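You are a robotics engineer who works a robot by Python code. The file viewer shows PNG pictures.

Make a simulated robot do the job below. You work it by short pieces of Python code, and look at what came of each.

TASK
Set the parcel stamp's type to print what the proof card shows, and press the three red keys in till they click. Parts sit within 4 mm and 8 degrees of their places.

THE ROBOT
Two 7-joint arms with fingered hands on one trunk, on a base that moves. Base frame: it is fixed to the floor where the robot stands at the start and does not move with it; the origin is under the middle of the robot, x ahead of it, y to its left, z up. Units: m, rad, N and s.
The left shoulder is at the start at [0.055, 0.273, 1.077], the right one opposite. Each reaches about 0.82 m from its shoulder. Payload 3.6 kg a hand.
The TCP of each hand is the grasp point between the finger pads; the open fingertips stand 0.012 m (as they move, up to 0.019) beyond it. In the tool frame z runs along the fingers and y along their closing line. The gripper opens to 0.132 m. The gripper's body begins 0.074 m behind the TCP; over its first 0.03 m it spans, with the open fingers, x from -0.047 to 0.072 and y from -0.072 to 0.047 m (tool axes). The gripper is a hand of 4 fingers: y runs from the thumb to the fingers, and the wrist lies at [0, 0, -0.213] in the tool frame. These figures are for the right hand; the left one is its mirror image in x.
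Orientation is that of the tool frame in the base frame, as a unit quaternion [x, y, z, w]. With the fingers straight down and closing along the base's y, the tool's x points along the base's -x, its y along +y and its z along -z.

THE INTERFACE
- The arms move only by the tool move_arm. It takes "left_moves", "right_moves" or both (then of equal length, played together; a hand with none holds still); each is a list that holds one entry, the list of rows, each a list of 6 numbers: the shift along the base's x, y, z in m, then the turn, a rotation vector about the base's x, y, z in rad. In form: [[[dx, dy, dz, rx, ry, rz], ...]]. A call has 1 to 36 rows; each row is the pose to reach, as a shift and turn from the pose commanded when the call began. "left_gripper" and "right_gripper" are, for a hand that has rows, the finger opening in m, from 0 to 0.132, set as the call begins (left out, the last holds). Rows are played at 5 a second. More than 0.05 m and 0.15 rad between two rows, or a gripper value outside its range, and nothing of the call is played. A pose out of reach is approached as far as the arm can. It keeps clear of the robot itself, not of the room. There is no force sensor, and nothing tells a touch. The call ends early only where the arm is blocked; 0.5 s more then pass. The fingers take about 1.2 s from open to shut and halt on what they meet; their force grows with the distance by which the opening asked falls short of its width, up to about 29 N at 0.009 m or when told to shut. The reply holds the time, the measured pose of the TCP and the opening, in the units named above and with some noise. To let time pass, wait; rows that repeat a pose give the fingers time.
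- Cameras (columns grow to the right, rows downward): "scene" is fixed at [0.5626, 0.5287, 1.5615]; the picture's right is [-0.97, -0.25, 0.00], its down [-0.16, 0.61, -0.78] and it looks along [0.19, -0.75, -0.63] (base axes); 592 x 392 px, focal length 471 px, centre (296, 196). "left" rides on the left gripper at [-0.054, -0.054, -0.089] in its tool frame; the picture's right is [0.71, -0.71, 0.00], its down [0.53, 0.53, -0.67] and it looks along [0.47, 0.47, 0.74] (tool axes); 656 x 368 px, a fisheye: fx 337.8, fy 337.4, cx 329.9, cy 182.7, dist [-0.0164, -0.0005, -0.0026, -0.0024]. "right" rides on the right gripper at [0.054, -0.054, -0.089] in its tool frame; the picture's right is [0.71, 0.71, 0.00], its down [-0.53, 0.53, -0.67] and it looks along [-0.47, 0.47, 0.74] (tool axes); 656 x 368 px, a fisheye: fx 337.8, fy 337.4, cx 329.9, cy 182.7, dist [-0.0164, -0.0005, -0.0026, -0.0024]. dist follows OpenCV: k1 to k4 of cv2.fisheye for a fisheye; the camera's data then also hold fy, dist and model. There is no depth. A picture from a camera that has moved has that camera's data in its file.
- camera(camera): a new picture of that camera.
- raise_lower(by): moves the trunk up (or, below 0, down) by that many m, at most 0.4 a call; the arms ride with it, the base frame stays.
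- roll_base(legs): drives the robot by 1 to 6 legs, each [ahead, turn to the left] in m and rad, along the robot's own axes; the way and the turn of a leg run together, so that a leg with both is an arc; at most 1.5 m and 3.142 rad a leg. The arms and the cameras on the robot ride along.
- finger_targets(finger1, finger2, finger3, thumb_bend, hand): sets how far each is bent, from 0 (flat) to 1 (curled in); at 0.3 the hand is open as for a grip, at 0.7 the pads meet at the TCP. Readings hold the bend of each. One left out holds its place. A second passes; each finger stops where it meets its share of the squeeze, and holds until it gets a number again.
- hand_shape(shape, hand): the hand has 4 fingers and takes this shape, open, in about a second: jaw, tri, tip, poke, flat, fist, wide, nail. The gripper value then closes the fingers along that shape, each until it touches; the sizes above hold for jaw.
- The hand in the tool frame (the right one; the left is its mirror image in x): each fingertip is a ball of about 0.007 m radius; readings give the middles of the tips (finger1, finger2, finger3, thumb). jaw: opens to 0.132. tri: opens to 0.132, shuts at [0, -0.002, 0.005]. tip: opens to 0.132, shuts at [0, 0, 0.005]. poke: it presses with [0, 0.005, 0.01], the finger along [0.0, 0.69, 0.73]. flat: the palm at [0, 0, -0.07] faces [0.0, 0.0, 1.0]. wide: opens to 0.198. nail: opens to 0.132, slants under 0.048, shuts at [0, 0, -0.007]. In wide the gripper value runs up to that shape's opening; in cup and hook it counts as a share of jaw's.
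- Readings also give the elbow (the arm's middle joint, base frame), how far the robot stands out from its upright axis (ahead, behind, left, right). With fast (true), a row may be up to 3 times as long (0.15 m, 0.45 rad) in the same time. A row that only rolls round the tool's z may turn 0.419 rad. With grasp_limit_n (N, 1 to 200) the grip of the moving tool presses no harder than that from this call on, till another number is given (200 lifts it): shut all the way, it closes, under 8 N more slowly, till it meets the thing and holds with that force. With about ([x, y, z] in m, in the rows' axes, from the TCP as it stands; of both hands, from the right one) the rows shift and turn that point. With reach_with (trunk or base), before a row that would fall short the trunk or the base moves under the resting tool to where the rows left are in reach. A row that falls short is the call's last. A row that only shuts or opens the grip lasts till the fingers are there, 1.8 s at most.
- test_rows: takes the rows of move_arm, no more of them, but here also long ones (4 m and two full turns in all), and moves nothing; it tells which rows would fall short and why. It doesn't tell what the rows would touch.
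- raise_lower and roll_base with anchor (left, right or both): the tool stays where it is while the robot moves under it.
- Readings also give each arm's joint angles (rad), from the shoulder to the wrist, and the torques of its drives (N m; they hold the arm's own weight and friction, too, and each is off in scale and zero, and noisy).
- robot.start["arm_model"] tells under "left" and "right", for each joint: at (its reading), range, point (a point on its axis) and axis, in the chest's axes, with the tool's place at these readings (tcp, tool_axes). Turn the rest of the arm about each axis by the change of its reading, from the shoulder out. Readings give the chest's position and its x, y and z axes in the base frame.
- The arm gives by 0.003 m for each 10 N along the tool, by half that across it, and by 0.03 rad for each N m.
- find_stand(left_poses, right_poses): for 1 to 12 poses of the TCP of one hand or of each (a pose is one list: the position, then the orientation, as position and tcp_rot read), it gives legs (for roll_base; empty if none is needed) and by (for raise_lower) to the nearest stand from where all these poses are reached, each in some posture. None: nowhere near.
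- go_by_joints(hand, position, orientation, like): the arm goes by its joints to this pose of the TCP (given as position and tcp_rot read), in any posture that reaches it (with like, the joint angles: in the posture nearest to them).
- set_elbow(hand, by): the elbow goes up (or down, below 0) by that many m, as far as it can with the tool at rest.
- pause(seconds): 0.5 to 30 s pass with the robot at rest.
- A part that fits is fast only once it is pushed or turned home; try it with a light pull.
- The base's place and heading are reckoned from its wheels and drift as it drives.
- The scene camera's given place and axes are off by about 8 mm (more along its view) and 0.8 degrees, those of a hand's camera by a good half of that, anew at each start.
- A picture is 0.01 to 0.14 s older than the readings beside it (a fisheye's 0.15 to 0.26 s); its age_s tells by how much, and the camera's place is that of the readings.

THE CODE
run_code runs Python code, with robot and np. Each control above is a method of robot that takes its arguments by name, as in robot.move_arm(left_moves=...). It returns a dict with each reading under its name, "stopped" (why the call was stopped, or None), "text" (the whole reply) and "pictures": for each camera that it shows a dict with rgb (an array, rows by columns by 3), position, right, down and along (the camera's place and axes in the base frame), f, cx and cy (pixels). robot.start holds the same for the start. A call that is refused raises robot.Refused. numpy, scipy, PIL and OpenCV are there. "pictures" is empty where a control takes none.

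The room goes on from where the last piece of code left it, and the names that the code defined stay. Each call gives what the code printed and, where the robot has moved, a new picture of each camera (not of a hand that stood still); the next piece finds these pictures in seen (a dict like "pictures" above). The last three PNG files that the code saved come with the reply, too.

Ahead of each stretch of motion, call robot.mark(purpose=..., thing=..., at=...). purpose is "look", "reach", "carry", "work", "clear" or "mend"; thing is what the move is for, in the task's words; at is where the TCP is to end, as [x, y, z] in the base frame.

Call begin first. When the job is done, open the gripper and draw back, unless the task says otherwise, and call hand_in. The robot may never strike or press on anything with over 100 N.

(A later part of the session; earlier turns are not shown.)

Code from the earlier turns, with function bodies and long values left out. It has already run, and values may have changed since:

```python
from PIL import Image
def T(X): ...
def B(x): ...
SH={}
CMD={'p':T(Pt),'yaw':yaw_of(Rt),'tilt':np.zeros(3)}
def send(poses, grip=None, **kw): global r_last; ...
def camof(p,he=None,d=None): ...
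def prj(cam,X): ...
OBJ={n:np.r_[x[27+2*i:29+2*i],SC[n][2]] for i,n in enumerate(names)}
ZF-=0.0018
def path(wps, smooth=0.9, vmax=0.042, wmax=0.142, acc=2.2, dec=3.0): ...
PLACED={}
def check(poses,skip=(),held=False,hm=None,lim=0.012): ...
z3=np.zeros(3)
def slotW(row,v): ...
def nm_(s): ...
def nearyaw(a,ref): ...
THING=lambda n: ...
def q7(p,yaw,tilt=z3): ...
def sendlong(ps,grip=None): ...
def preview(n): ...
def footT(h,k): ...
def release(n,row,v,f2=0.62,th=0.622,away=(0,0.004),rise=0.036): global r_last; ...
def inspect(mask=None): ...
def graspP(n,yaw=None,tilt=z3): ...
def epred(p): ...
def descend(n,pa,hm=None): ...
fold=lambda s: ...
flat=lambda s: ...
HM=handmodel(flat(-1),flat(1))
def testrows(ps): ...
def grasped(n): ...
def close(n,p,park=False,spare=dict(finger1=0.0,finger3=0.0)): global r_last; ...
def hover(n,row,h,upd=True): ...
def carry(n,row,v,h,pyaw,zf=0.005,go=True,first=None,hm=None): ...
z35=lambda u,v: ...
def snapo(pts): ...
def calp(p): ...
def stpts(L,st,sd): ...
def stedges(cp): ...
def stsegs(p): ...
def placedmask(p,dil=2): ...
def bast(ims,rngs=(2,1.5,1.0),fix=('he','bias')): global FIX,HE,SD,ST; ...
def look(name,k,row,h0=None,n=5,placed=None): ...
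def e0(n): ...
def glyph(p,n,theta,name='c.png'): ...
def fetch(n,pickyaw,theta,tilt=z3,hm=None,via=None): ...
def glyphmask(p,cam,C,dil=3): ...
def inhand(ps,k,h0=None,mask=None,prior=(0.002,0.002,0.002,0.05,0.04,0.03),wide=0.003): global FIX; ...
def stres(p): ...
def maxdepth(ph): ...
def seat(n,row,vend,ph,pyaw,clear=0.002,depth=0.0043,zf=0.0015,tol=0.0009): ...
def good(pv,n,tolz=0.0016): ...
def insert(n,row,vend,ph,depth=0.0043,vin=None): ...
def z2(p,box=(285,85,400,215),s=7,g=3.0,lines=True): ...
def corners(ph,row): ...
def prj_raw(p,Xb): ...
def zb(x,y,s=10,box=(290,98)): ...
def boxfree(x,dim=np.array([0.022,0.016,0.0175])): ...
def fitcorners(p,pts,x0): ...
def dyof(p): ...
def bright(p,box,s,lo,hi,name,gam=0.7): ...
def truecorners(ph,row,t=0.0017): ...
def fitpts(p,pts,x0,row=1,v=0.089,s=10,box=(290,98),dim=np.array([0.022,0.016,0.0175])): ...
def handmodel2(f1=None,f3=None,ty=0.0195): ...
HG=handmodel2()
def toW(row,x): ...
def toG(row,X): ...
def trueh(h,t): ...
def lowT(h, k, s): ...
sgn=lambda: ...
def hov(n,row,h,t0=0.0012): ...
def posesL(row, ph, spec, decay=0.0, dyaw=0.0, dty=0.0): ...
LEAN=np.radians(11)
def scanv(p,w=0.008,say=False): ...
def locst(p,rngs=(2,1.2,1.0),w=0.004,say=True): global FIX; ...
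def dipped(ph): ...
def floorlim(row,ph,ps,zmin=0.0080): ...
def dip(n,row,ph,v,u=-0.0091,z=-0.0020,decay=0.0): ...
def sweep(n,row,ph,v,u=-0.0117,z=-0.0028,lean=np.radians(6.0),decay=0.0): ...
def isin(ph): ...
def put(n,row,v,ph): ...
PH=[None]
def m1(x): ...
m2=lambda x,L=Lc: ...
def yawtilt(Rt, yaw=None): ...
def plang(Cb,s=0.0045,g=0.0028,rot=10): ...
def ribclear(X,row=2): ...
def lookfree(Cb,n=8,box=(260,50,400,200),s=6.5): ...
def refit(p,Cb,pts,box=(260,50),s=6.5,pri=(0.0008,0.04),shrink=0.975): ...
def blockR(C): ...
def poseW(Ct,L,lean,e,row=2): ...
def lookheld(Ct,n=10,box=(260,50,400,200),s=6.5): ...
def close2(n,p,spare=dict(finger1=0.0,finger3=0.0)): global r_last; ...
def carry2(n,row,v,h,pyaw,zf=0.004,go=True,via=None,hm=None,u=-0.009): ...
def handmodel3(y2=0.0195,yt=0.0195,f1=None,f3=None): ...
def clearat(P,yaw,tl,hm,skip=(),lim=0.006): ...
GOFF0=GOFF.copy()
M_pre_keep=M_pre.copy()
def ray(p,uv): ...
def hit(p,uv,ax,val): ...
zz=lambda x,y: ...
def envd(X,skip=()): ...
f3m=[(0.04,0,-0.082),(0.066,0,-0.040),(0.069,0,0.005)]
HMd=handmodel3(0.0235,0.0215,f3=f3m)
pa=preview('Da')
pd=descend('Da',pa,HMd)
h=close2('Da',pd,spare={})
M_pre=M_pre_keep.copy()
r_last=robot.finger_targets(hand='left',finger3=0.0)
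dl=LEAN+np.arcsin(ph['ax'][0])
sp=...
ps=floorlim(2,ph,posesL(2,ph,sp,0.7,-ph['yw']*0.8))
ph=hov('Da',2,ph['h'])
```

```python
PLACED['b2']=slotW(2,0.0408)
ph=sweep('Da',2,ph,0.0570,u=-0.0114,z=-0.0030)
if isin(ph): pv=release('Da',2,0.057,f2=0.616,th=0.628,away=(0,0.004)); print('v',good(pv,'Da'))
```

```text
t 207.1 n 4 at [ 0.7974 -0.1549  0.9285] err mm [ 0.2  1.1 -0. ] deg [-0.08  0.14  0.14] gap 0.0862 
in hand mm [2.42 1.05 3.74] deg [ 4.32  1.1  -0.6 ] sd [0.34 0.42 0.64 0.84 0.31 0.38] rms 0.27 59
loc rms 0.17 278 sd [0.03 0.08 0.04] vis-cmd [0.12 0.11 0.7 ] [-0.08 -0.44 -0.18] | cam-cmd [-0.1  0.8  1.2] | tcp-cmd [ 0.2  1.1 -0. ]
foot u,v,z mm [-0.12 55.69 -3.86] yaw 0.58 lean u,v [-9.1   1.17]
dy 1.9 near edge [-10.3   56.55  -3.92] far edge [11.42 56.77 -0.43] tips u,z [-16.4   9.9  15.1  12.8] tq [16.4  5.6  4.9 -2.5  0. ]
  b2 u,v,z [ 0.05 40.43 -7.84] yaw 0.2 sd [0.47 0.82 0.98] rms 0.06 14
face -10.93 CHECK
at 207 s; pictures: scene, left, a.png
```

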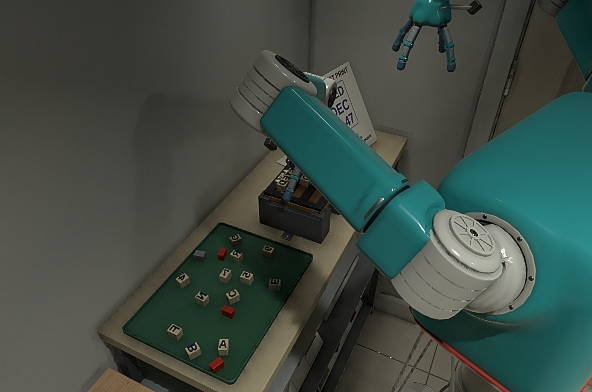

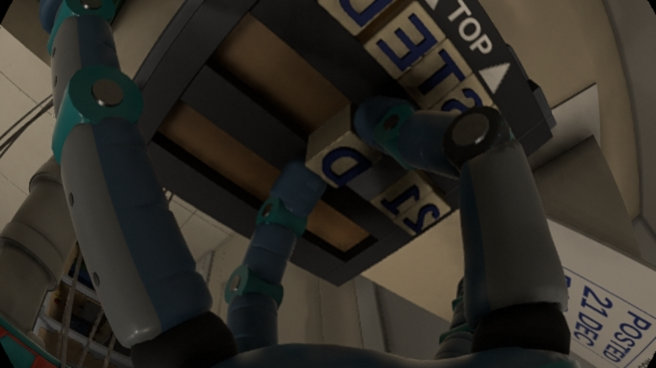

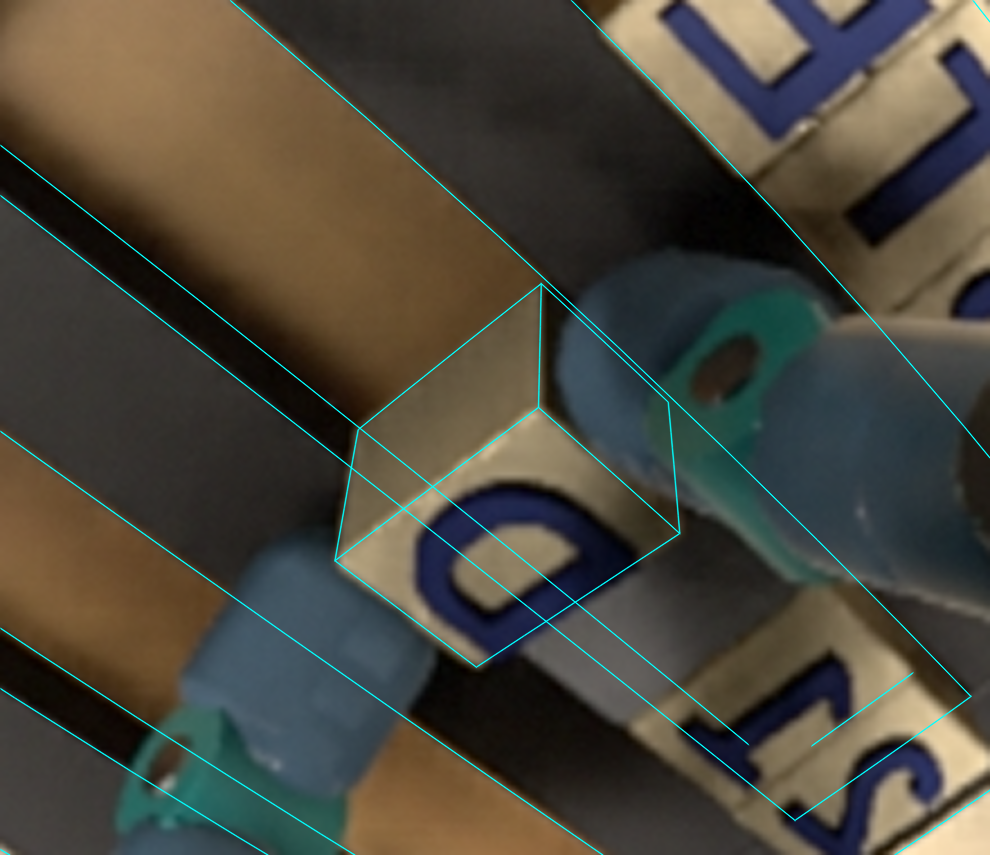

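```python
c=CMD['p'].copy(); y=CMD['yaw']; tl=CMD['tilt']
send([(c+[-0.0007,0,-0.0005],y,tl),(c+[-0.0008,0,-0.0014],y,tl)]); ph=hov('Da',2,ph['h'])
if isin(ph): pv=release('Da',2,0.057,f2=0.616,th=0.630,away=(0,0.004)); print('v',good(pv,'Da'))
```

```text
t 207.8 n 2 at [ 0.7961 -0.1554  0.9249] err mm [-0.3  0.6 -2.2] deg [-0.08  0.14  0.14] gap 0.0861 
in hand mm [2.37 0.76 3.48] deg [ 3.96  0.43 -0.85] sd [0.35 0.43 0.64 0.82 0.31 0.38] rms 0.25 58
loc rms 0.16 275 sd [0.03 0.07 0.04] vis-cmd [ 1.03 -0.4   1.1 ] [-0.07  0.26 -0.16] | cam-cmd [ 1.  -0.7 -0.2] | tcp-cmd [-0.3  0.6 -2.2]
foot u,v,z mm [-0.09 55.44 -4.62] yaw 0.81 lean u,v [-8.05  0.48]
dy 1.44 near edge [-10.44  56.03  -4.92] far edge [11.34 56.34 -1.83] tips u,z [-16.4   9.1  14.9  11.5] tq [15.7  5.1  4.6 -1.8  0.2]
  b2 u,v,z [ 0.05 40.21 -7.68] yaw 0.3 sd [0.48 0.83 0.95] rms 0.19 13
face -11.14 IN
tips [0.0, 0.0148, 0.0059] [-0.0003, -0.0199, 0.0054]
t 210.3 n 4 at [ 0.7946 -0.1523  0.9623] err mm [-1.7 -0.2 -0.8] deg [-0.07  0.14 -0.02] gap 0.0864 
loc rms 0.17 307 sd [0.06 0.11 0.07] vis-cmd [-0.19 -0.88  0.13] [-0.05  0.37 -0.22] | cam-cmd [-0.1 -0.4 -0.4] | tcp-cmd [-1.7 -0.2 -0.8]
  Db u,v,z [ 0.23 91.8  -7.93] yaw -0.1 sd [0.13 0.45 1.92] rms 0.13 15
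  Eb u,v,z [-0.09 73.09 -7.88] yaw -0.1 sd [0.04 0.19 0.47] rms 0.25 33
  T u,v,z [ 0.08 56.86 -7.56] yaw 0.6 sd [0.03 0.19 0.38] rms 0.17 41
  Da u,v,z [-0.51 56.31 -9.05] yaw 0.1 sd [0.17 0.22 0.53] rms 0.25 40
  S u,v,z [ 0.13 40.76 -7.91] yaw 0.4 sd [0.04 0.25 0.45] rms 0.18 38
  b2 u,v,z [ 0.28 40.09 -7.21] yaw 0.8 sd [0.37 0.61 1.01] rms 0.18 24
  O u,v,z [ 0.33 23.84 -7.19] yaw 0.4 sd [0.18 1.02 1.62] rms 0.24 23
  1 u,v,z [ 0.13 23.46 -8.32] yaw -1.0 sd [0.41 0.74 1.15] rms 0.17 16
  2 u,v,z [ 0.13  8.87 -7.58] yaw -0.2 sd [0.4  0.85 1.11] rms 0.25 18
v 0.05630756926930135
at 210 s; pictures: scene, left, a.png
```

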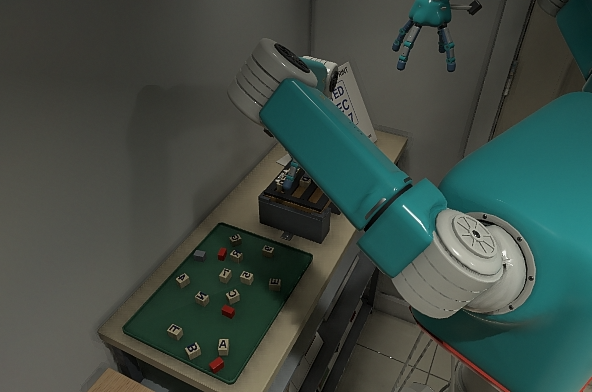

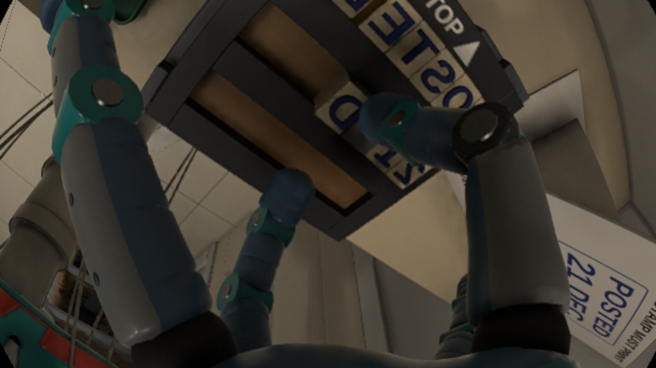

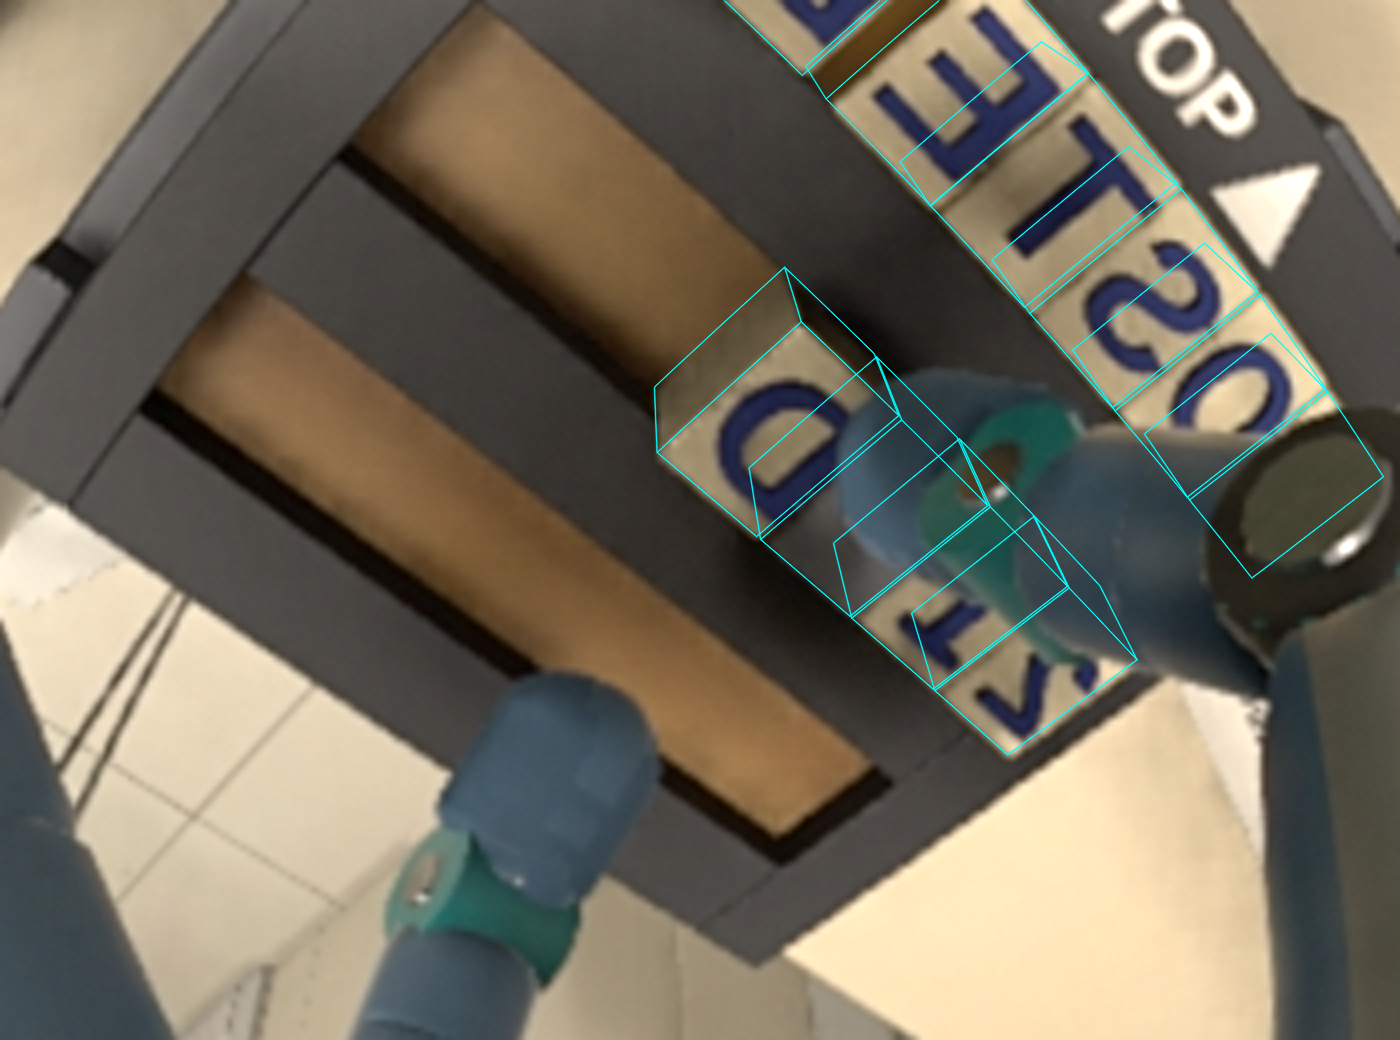

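```python
def approach(n,yawdeg,tilt=z3,hm=None,go=True,via=None,e=z3,grip=0.036):
    yaw=nearyaw(OBJ[n][2],np.radians(yawdeg)); g=graspP(n,yaw,tilt); c=CMD['p']; y=CMD['yaw']
    a=g+[0,0,0.020]-e; hi=np.array([a[0],a[1],0.895]); m=np.array([c[0]+(g[0]-c[0])*0.5,max(0.045,g[1]-0.10) if g[1]>0.045 else g[1],0.955])
    L=np.array([np.linalg.norm(m-c),np.linalg.norm(hi-m)]); fr=L[0]/L.sum()
    wps=via or [(m,y+(yaw-y)*fr,CMD['tilt']+(np.array(tilt)-CMD['tilt'])*fr)]
    ps=path(wps+[(hi,yaw,tilt),(a,yaw,tilt)],dec=4); print(n,'yaw',round(np.degrees(yaw),1),'q7',round(q7(g,yaw),2)); near=check(ps,hm=hm,lim=0.014)
    print('at grasp',clearat(g,yaw,tilt,hm or HM,(n,),0.008))
    if not go: return ps
    assert all(v[2]>(9 if k in('stamp','cradle','card') else 4 if k=='wall' else 3) for k,v in near.items())
    robot.mark(purpose='reach',thing=THING(n),at=[float(x) for x in B(g)])
    sendlong(ps,grip=grip); assert np.linalg.norm(T(r_last['left_position'])-CMD['p'])<0.006,'off the aim'
    return preview(n)
pa=approach('Ea',19.3,e=e0('Ea')+[-0.001,-0.001,0]); glyph(pa,'Ea',199.3)
```

```text
Ea yaw 19.2 q7 -1.14
rows 25 near: {}
at grasp {}
t 215.6 n 25 at [0.752  0.0812 0.8616] err mm [-1.   0.4 -0.8] deg [0.01 0.26 0.24] gap 0.0349 
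loc rms 0.21 473 moved {}
vis-cmd [-2.44  2.05 -1.35] [-0.09  0.38  0.18] | cam-cmd [0.4 1.9 1.4] | tcp-cmd [-1.   0.4 -0.8]
Ea [0.753 0.082] 18.9 pts 96 bend [0.04, 0.59, 0.05, 0.6]
at 216 s; pictures: scene, left, a.png, c.png
```

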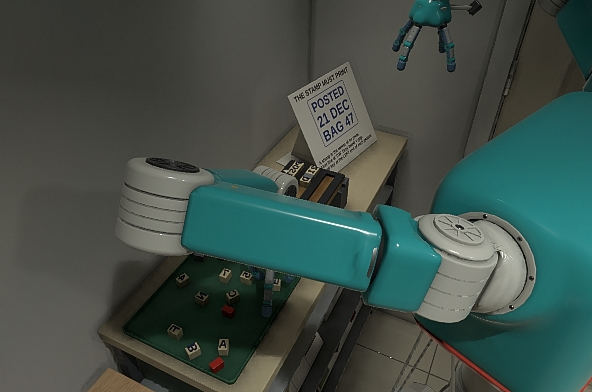

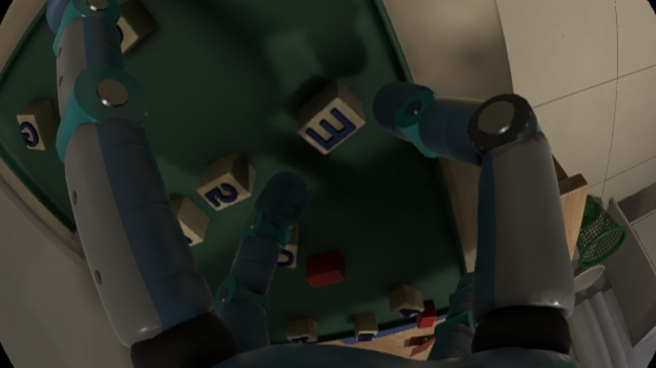

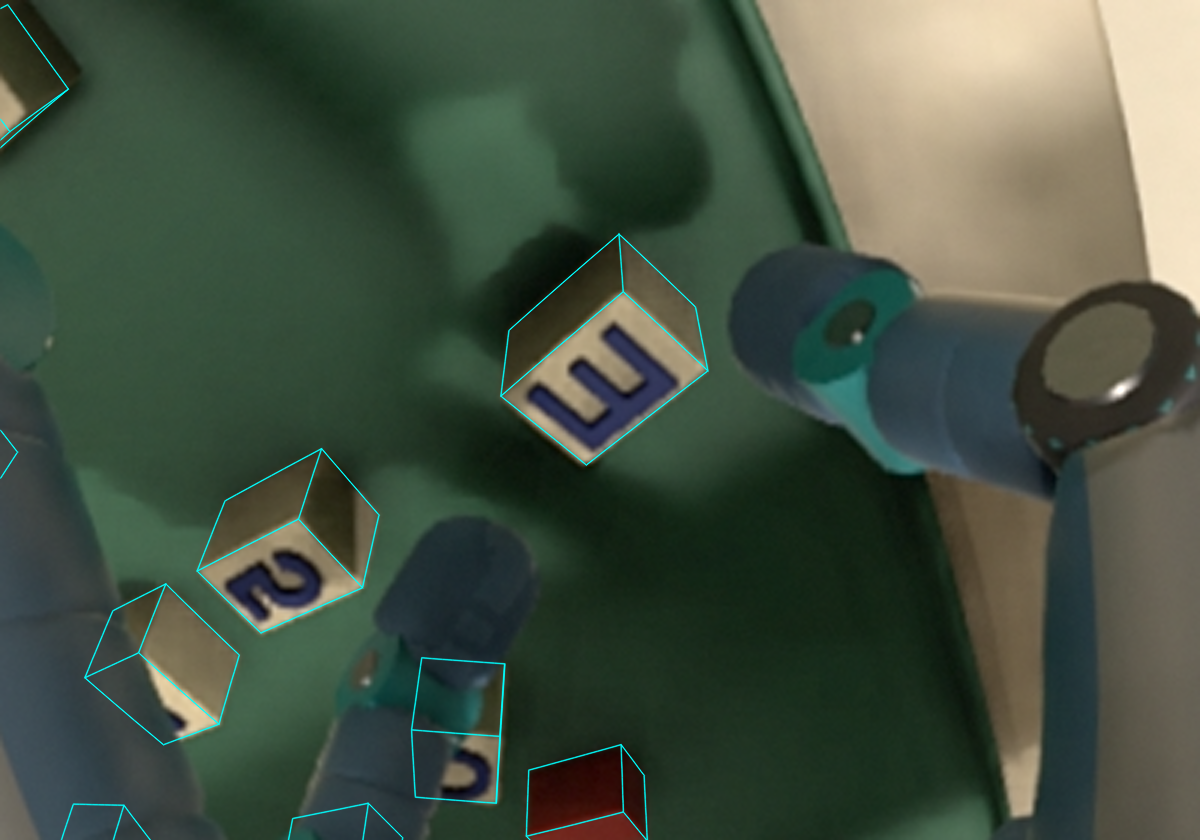

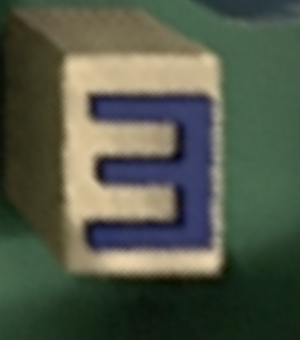

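```python
pd=descend('Ea',pa); h=close2('Ea',pd)
ph=carry2('Ea',2,0.0805,h,180)
```

```text
rows 4 near: {}
t 216.6 n 4 at [0.7531 0.0801 0.8424] err mm [-1.3  0.3 -0.8] deg [ 0.2  -0.11 -0.  ] gap 0.0349 
loc rms 0.24 427 moved {}
vis-cmd [-1.71  1.76 -0.93] [ 0.15 -0.05  0.05] | cam-cmd [1.2 0.9 0.3] | tcp-cmd [-1.3  0.3 -0.8]
Ea [0.7531 0.0819] 18.7 pts 100 bend [0.04, 0.59, 0.05, 0.6]
to go tool [-0.1  -1.09  0.83] yaw -0.22
tips [[-0.099, 0.0, -0.0119], [-0.0001, 0.0147, 0.0061], [0.0979, -0.0001, -0.0122], [-0.0002, -0.0166, 0.0049]] fingers
in hand mm [0.76 1.26 2.53] deg [-0.13 -0.16 -0.04] sd [0.25 0.26 0.44 0.62 0.39 0.37] rms 0.13 57
dy 2.21
rows 28 near: {'stamp': ('held', 27, 3.8)}
t 223.8 n 28 at [ 0.7983 -0.1332  0.9336] err mm [-0.1 -0.2 -2.2] deg [ 0.05  0.06 -0.12] gap 0.0875 
in hand mm [0.38 0.64 2.  ] deg [ 0.43  0.74 -0.21] sd [0.18 0.2  0.33 0.48 0.3  0.26] rms 0.22 68
loc rms 0.23 258 sd [0.04 0.05 0.05] vis-cmd [ 1.34  0.5  -0.32] [ 0.01  0.25 -0.41] | cam-cmd [ 0.6 -0.5  1. ] | tcp-cmd [-0.1 -0.2 -2.2]
foot u,v,z mm [ 3.39 81.23  4.18] yaw -0.2 lean u,v [-11.17   0.81]
dy 1.47 near edge [-6.99 82.    3.37] far edge [14.59 81.93  7.66] tips u,z [-13.6  16.3  17.5  21.5] tq [16.3  6.   5.2 -2.4 -0.1]
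  Da u,v,z [-0.12 56.82 -7.91] yaw 0.7 sd [0.35 0.68 0.92] rms 0.08 18
at 224 s; pictures: scene, left, b.png, a.png
```

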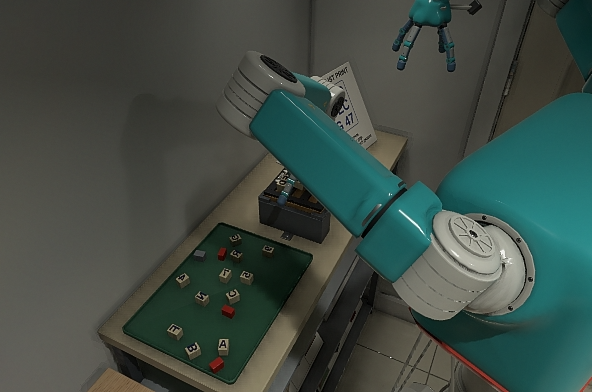

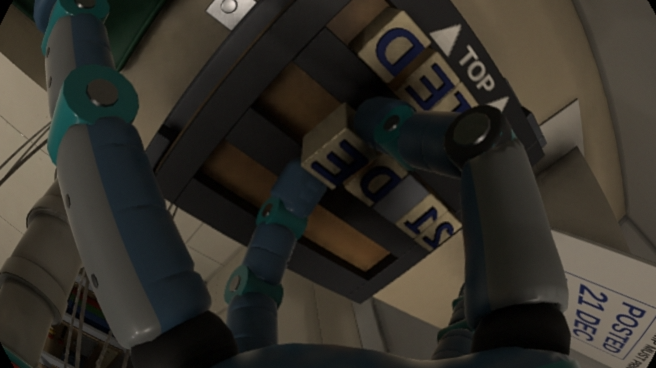

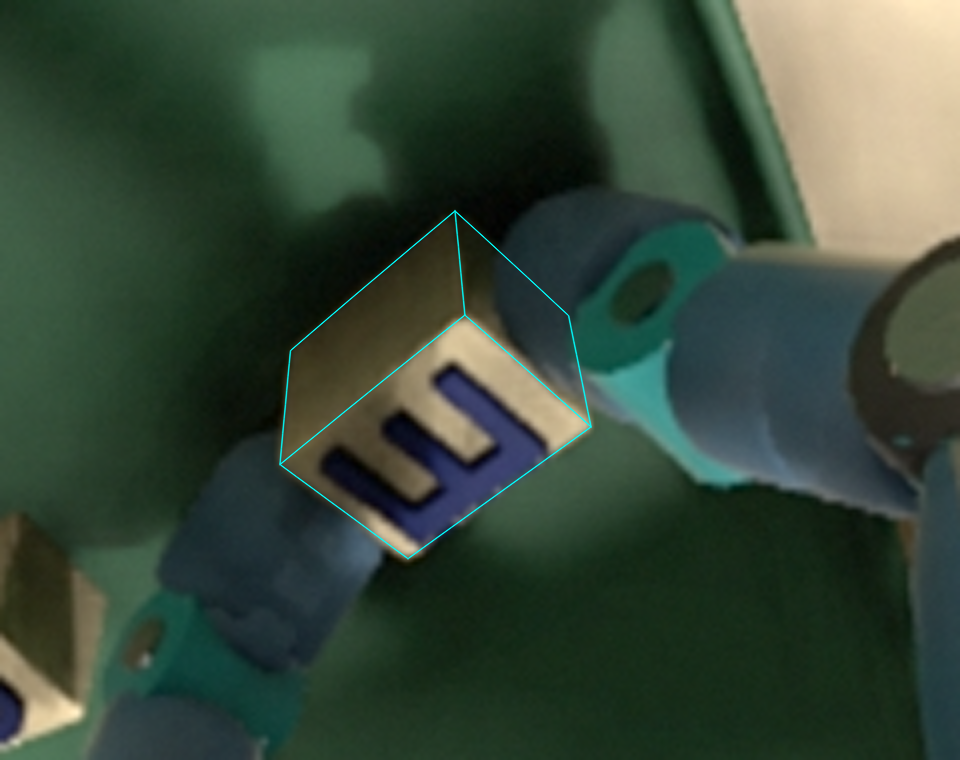

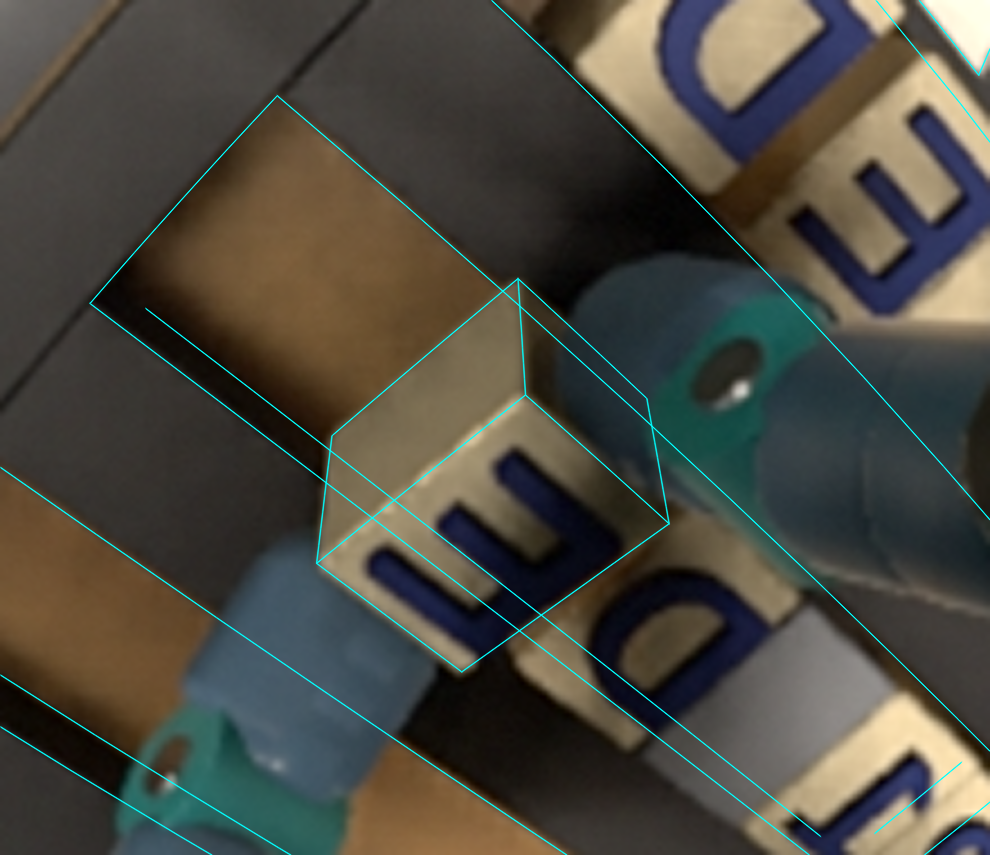

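```python
def put(n,row,v,ph):
    ph=dip(n,row,ph,v+0.0018,decay=0.3); PH[0]=ph
    if not (ph['L'][2]<-0.0003 and ph['L'][0]>-0.0112): print('dip not good'); return None
    ph=sweep(n,row,ph,v,z=-0.0036); PH[0]=ph
    if not isin(ph): return None
    pv=release(n,row,v,f2=0.616,th=0.630,away=(0,0.004)); print('v',good(pv,n)); return pv
pv=put('Ea',2,0.0730,ph)
```

```text
t 224.7 n 3 at [ 0.7967 -0.1406  0.9291] err mm [ 0.  -0.8 -0.8] deg [0.01 0.06 0.12] gap 0.0875 
in hand mm [0.34 0.64 1.97] deg [ 0.59  0.95 -0.26] sd [0.22 0.24 0.39 0.51 0.3  0.3 ] rms 0.21 67
loc rms 0.15 253 sd [0.03 0.06 0.04] vis-cmd [0.58 0.26 0.47] [ 0.01  0.25 -0.1 ] | cam-cmd [-1.1 -0.7  1.1] | tcp-cmd [ 0.  -0.8 -0.8]
foot u,v,z mm [ 0.97 74.14 -0.84] yaw 0.33 lean u,v [-11.34   0.93]
dy 1.47 near edge [-9.41 74.81 -1.69] far edge [12.16 74.94  2.66] tips u,z [-16.   11.2  15.   16.4] tq [15.6  6.2  4.8 -2.1 -0.2]
  Da u,v,z [-0.14 56.92 -7.77] yaw 0.6 sd [0.42 0.89 1.14] rms 0.11 13
t 226.0 n 4 at [ 0.7965 -0.1437  0.9267] err mm [ 0.1 -2.  -0.5] deg [-0.17  0.01 -0.01] gap 0.0876 
in hand mm [ 0.19 -0.29  1.83] deg [ 0.3   0.6  -0.96] sd [0.3  0.36 0.56 0.67 0.3  0.36] rms 0.23 63
loc rms 0.16 259 sd [0.03 0.06 0.04] vis-cmd [ 0.66 -0.65  0.37] [-0.23  0.09 -0.29] | cam-cmd [ 0.1 -1.8  0.8] | tcp-cmd [ 0.1 -2.  -0.5]
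foot u,v,z mm [-0.13 71.53 -3.61] yaw 0.7 lean u,v [-5.85  0.85]
dy 0.64 near edge [-10.84  71.72  -4.23] far edge [11.05 71.99 -1.99] tips u,z [-17.3   8.   15.7  10.2] tq [15.6  5.2  5.2 -0.8  0.4]
  Da u,v,z [-0.01 56.29 -7.83] yaw -0.0 sd [0.47 0.8  0.98] rms 0.06 12
face -11.27 IN
tips [-0.0004, 0.0144, 0.0069] [0.0005, -0.0209, 0.0057]
t 228.8 n 4 at [ 0.7936 -0.1371  0.9634] err mm [-2.8  0.7  0.2] deg [-0.24 -0.07 -0.02] gap 0.0879 
loc rms 0.18 294 sd [0.07 0.1  0.06] vis-cmd [-1.14 -0.27  0.78] [-0.2   0.19 -0.33] | cam-cmd [-2.1  0.5  1.7] | tcp-cmd [-2.8  0.7  0.2]
  Db u,v,z [ 0.2  91.75 -8.37] yaw 0.2 sd [0.04 0.18 0.55] rms 0.24 36
  Eb u,v,z [ 0.39 72.4  -7.43] yaw 0.2 sd [0.04 0.17 0.4 ] rms 0.3 47
  Ea u,v,z [-0.12 72.13 -9.03] yaw 0.7 sd [0.15 0.21 0.52] rms 0.22 42
  T u,v,z [ 0.17 57.07 -8.43] yaw 0.2 sd [0.04 0.23 0.45] rms 0.14 39
  Da u,v,z [-0.03 57.25 -8.02] yaw -0.1 sd [0.4  0.64 1.19] rms 0.09 16
  S u,v,z [ 0.01 41.46 -7.04] yaw 0.4 sd [0.16 0.76 1.21] rms 0.19 27
  b2 u,v,z [ 0.46 40.1  -6.78] yaw -0.1 sd [0.35 0.74 1.03] rms 0.18 22
  1 u,v,z [ 0.26 23.5  -7.93] yaw 0.9 sd [0.4  0.89 1.2 ] rms 0.19 16
  2 u,v,z [-0.13  8.49 -8.24] yaw -1.2 sd [0.23 0.69 0.77] rms 0.37 26
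v 0.07212958157690316
at 229 s; pictures: scene, left, a.png
```

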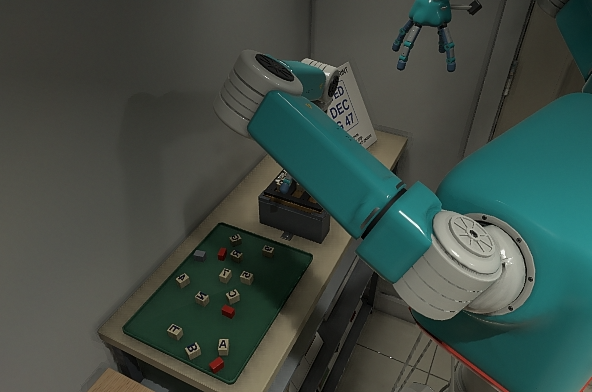

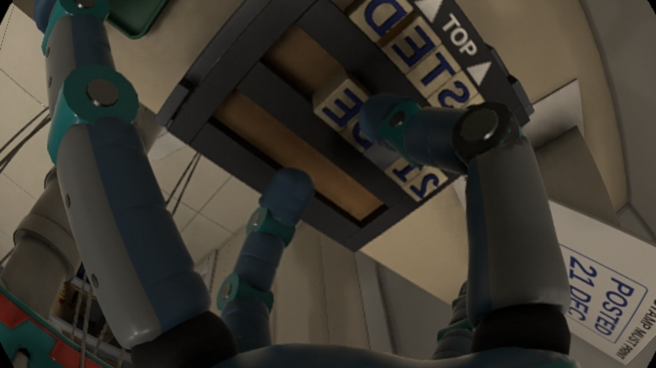

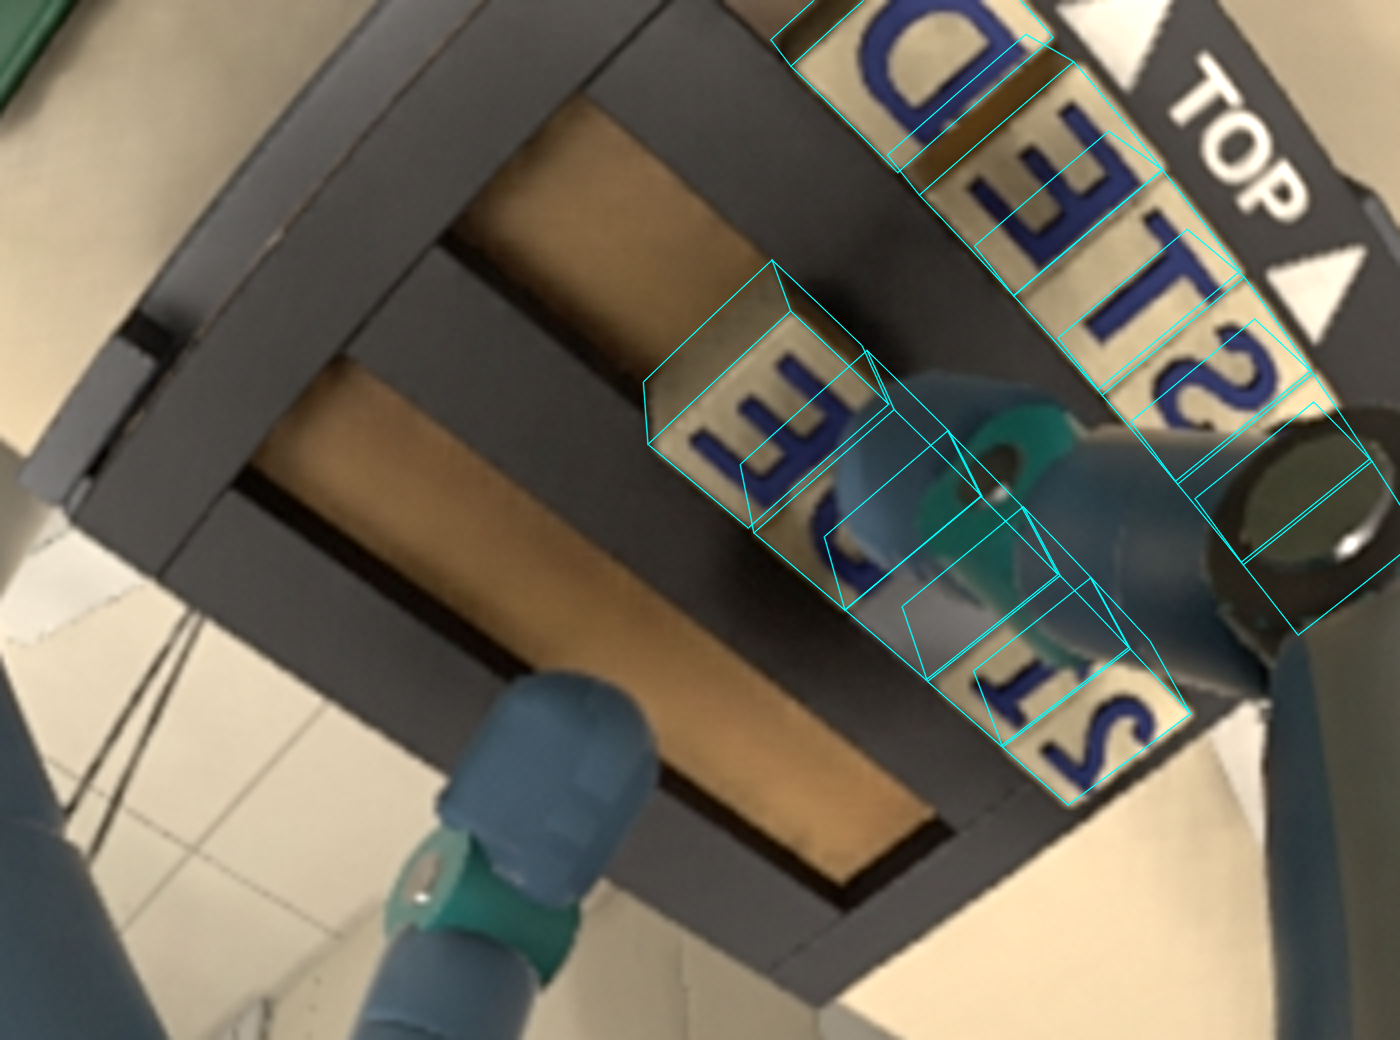

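```python
pa=approach('C',239,e=e0('C')+[0.0005,0.001,0]); glyph(pa,'C',59)
```

```text
C yaw 238.5 q7 2.35
rows 12 near: {'C': ('th', 11, 13.9)}
at grasp {'k2': ('th', 5.9)}
t 231.3 n 12 at [0.8136 0.1448 0.8607] err mm [ 0.8  1.9 -2. ] deg [0.02 0.11 0.22] gap 0.0359 
loc rms 0.21 493 moved {}
vis-cmd [-0.14  5.48 -1.15] [0.14 0.15 0.17] | cam-cmd [ 0.6  1.2 -0.5] | tcp-cmd [ 0.8  1.9 -2. ]
C [0.8126 0.1456] 58.7 pts 86 bend [0.04, 0.59, 0.05, 0.58]
at 231 s; pictures: scene, left, a.png, c.png
```

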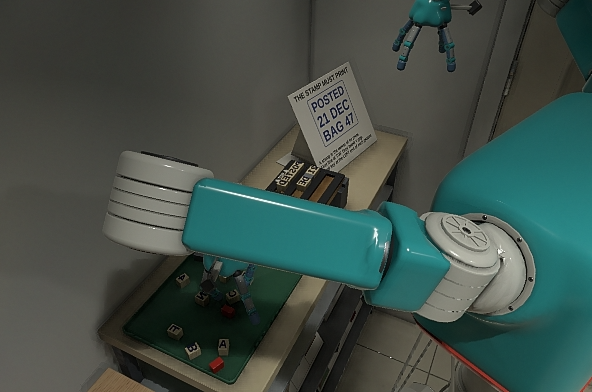

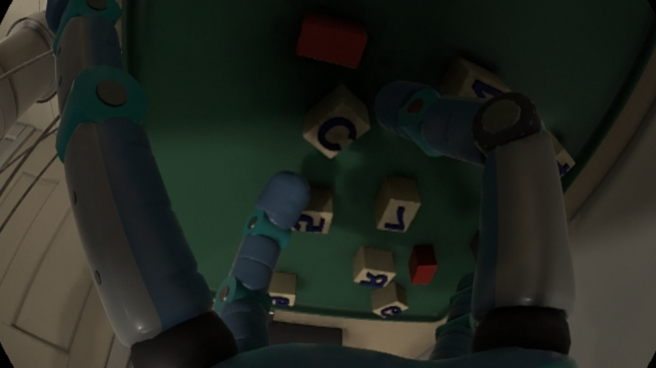

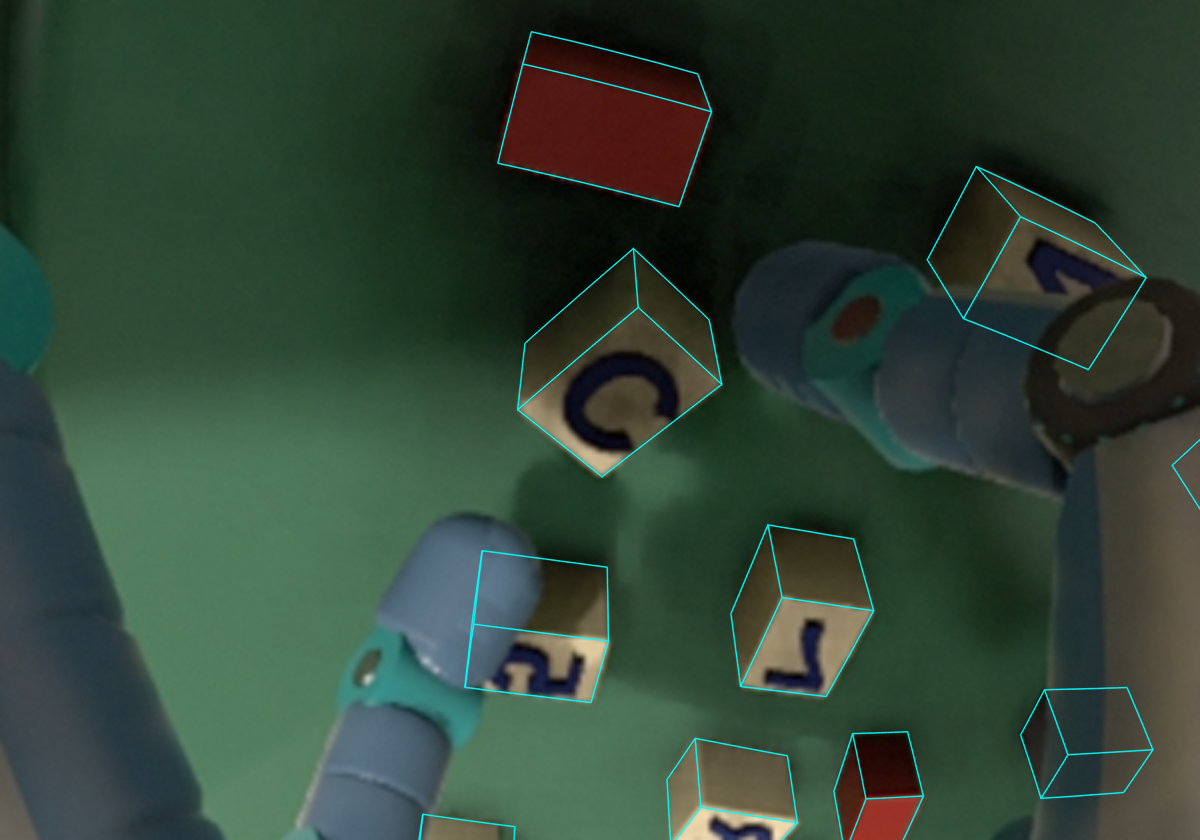

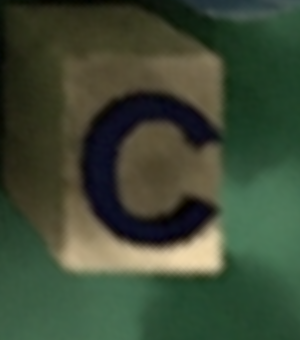

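```python
def bestviews(n,k=2):
    x=OBJ[n]; X=np.array([[x[0]+a,x[1]+b,ZF+0.018] for a in(-.009,0,.009) for b in(-.009,0,.009)]); out=[]
    for nm,p_ in SH.items():
        if nm[0]!='A' or 'mask' not in p_: continue
        cam=camof(p_); uv=np.round(prj(cam,X)).astype(int)
        if ((X-cam[0])@cam[1])[:,2].min()<0.03 or (uv<3).any() or (uv>[652,364]).any() or M_pre[uv[:,1],uv[:,0]].any(): continue
        d=cam[0]-X[4]; out.append((np.linalg.norm(d)**2/(d[2]/np.linalg.norm(d)),nm))
    return [nm for _,nm in sorted(out)[:k]]
TH={'B':59,'A':-66,'G':56,'4':-109,'7':-88}; cols=[]
for n,th in TH.items():
    ims=[]
    for nm in (bestviews(n)*2)[:2]:
        glyph(SH[nm],n,th,'tmp.jpg'); im=np.array(Image.open('tmp.jpg').convert('RGB')).astype(float); ims.append(np.clip(im*200/np.percentile(im,97),0,255).astype(np.uint8)[::1,::1])
    print(n,bestviews(n)); cols.append(np.concatenate(ims,0))
Image.fromarray(np.concatenate(cols,1)).resize((1200,544)).save('c.png')
```

```text
B ['A9', 'A8']
A ['A83', 'A33']
G ['A68', 'A83']
4 ['A15']
7 ['A113', 'A9']
at 231 s; pictures: c.png
```

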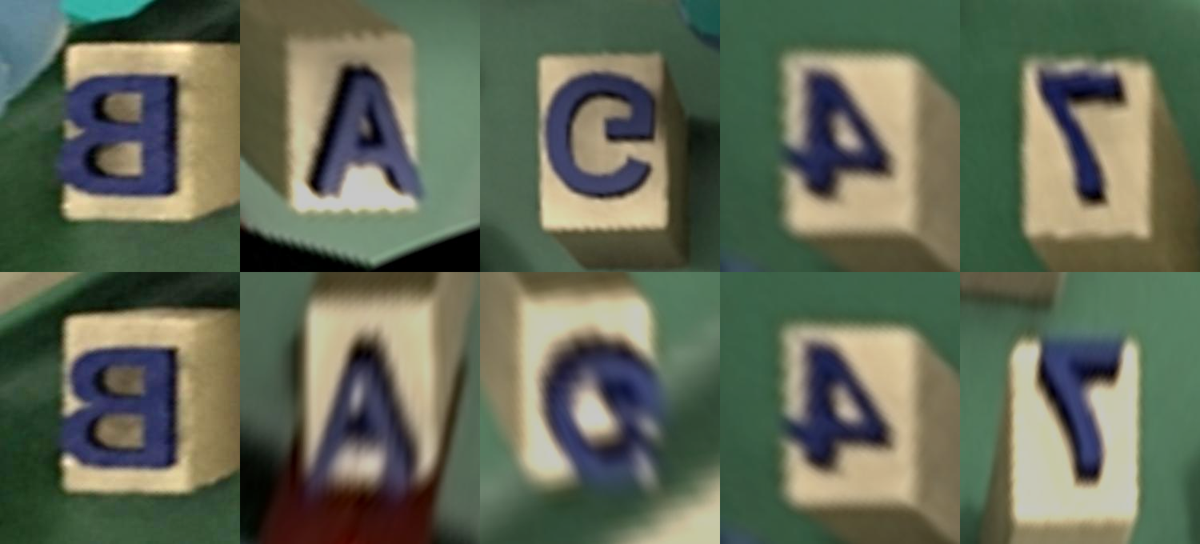

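```python
_hov=hov
def hov(n,row,h): return _hov(n,row,h,0.0012 if sgn()>0 else 0.0016)
pd=descend('C',pa); h=close2('C',pd)
ps=carry2('C',2,0.0965,h,0,go=False); testrows(ps[:36])
```

```text
rows 4 near: {}
t 232.4 n 4 at [0.8137 0.1423 0.8395] err mm [-0.5 -0.2 -2.2] deg [ 0.02  0.11 -0.11] gap 0.0359 
loc rms 0.2 483 moved {}
vis-cmd [-2.18  3.64 -1.6 ] [ 0.21  0.17 -0.14] | cam-cmd [-0.6 -1.4 -0.8] | tcp-cmd [-0.5 -0.2 -2.2]
C [0.8125 0.1457] 58.7 pts 87 bend [0.04, 0.59, 0.05, 0.58]
to go tool [ 0.38 -1.46 -1.33] yaw 0.1
t 233.1 n 2 at [0.816  0.1425 0.8401] err mm [ 0.7 -1.  -3. ] deg [ 0.02  0.11 -0.11] gap 0.0359 
tips [[-0.0985, 0.0005, -0.0123], [-0.0005, 0.0162, 0.0056], [0.0987, 0.0002, -0.0111], [0.0, -0.0165, 0.0057]] fingers
in hand mm [-1.09  1.46  1.96] deg [ 0.56  0.36 -0.57] sd [0.2  0.21 0.32 0.58 0.55 0.43] rms 0.18 65
dy 1.57
rows 37 near: {'stamp': ('held', 36, 3.2)}
left hand would fall short: row 26, 27, 28, 29, 30, 31, 32, 33, 34, 35, 36 (row 26: joint 3, 7 at its end (1 is at the shoulder); short by 0.003 m and 2.129 rad; another posture of the arm reaches the last pose; with reach_with the robot looks for a place from which the rows are in reach)
left fingertips at the last pose, as now bent (base frame): [[0.739, -0.364, 0.946], [0.778, -0.271, 0.932], [0.778, -0.171, 0.945], [0.747, -0.264, 0.926]]
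at 234 s; pictures: scene, left, a.png, b.png
```

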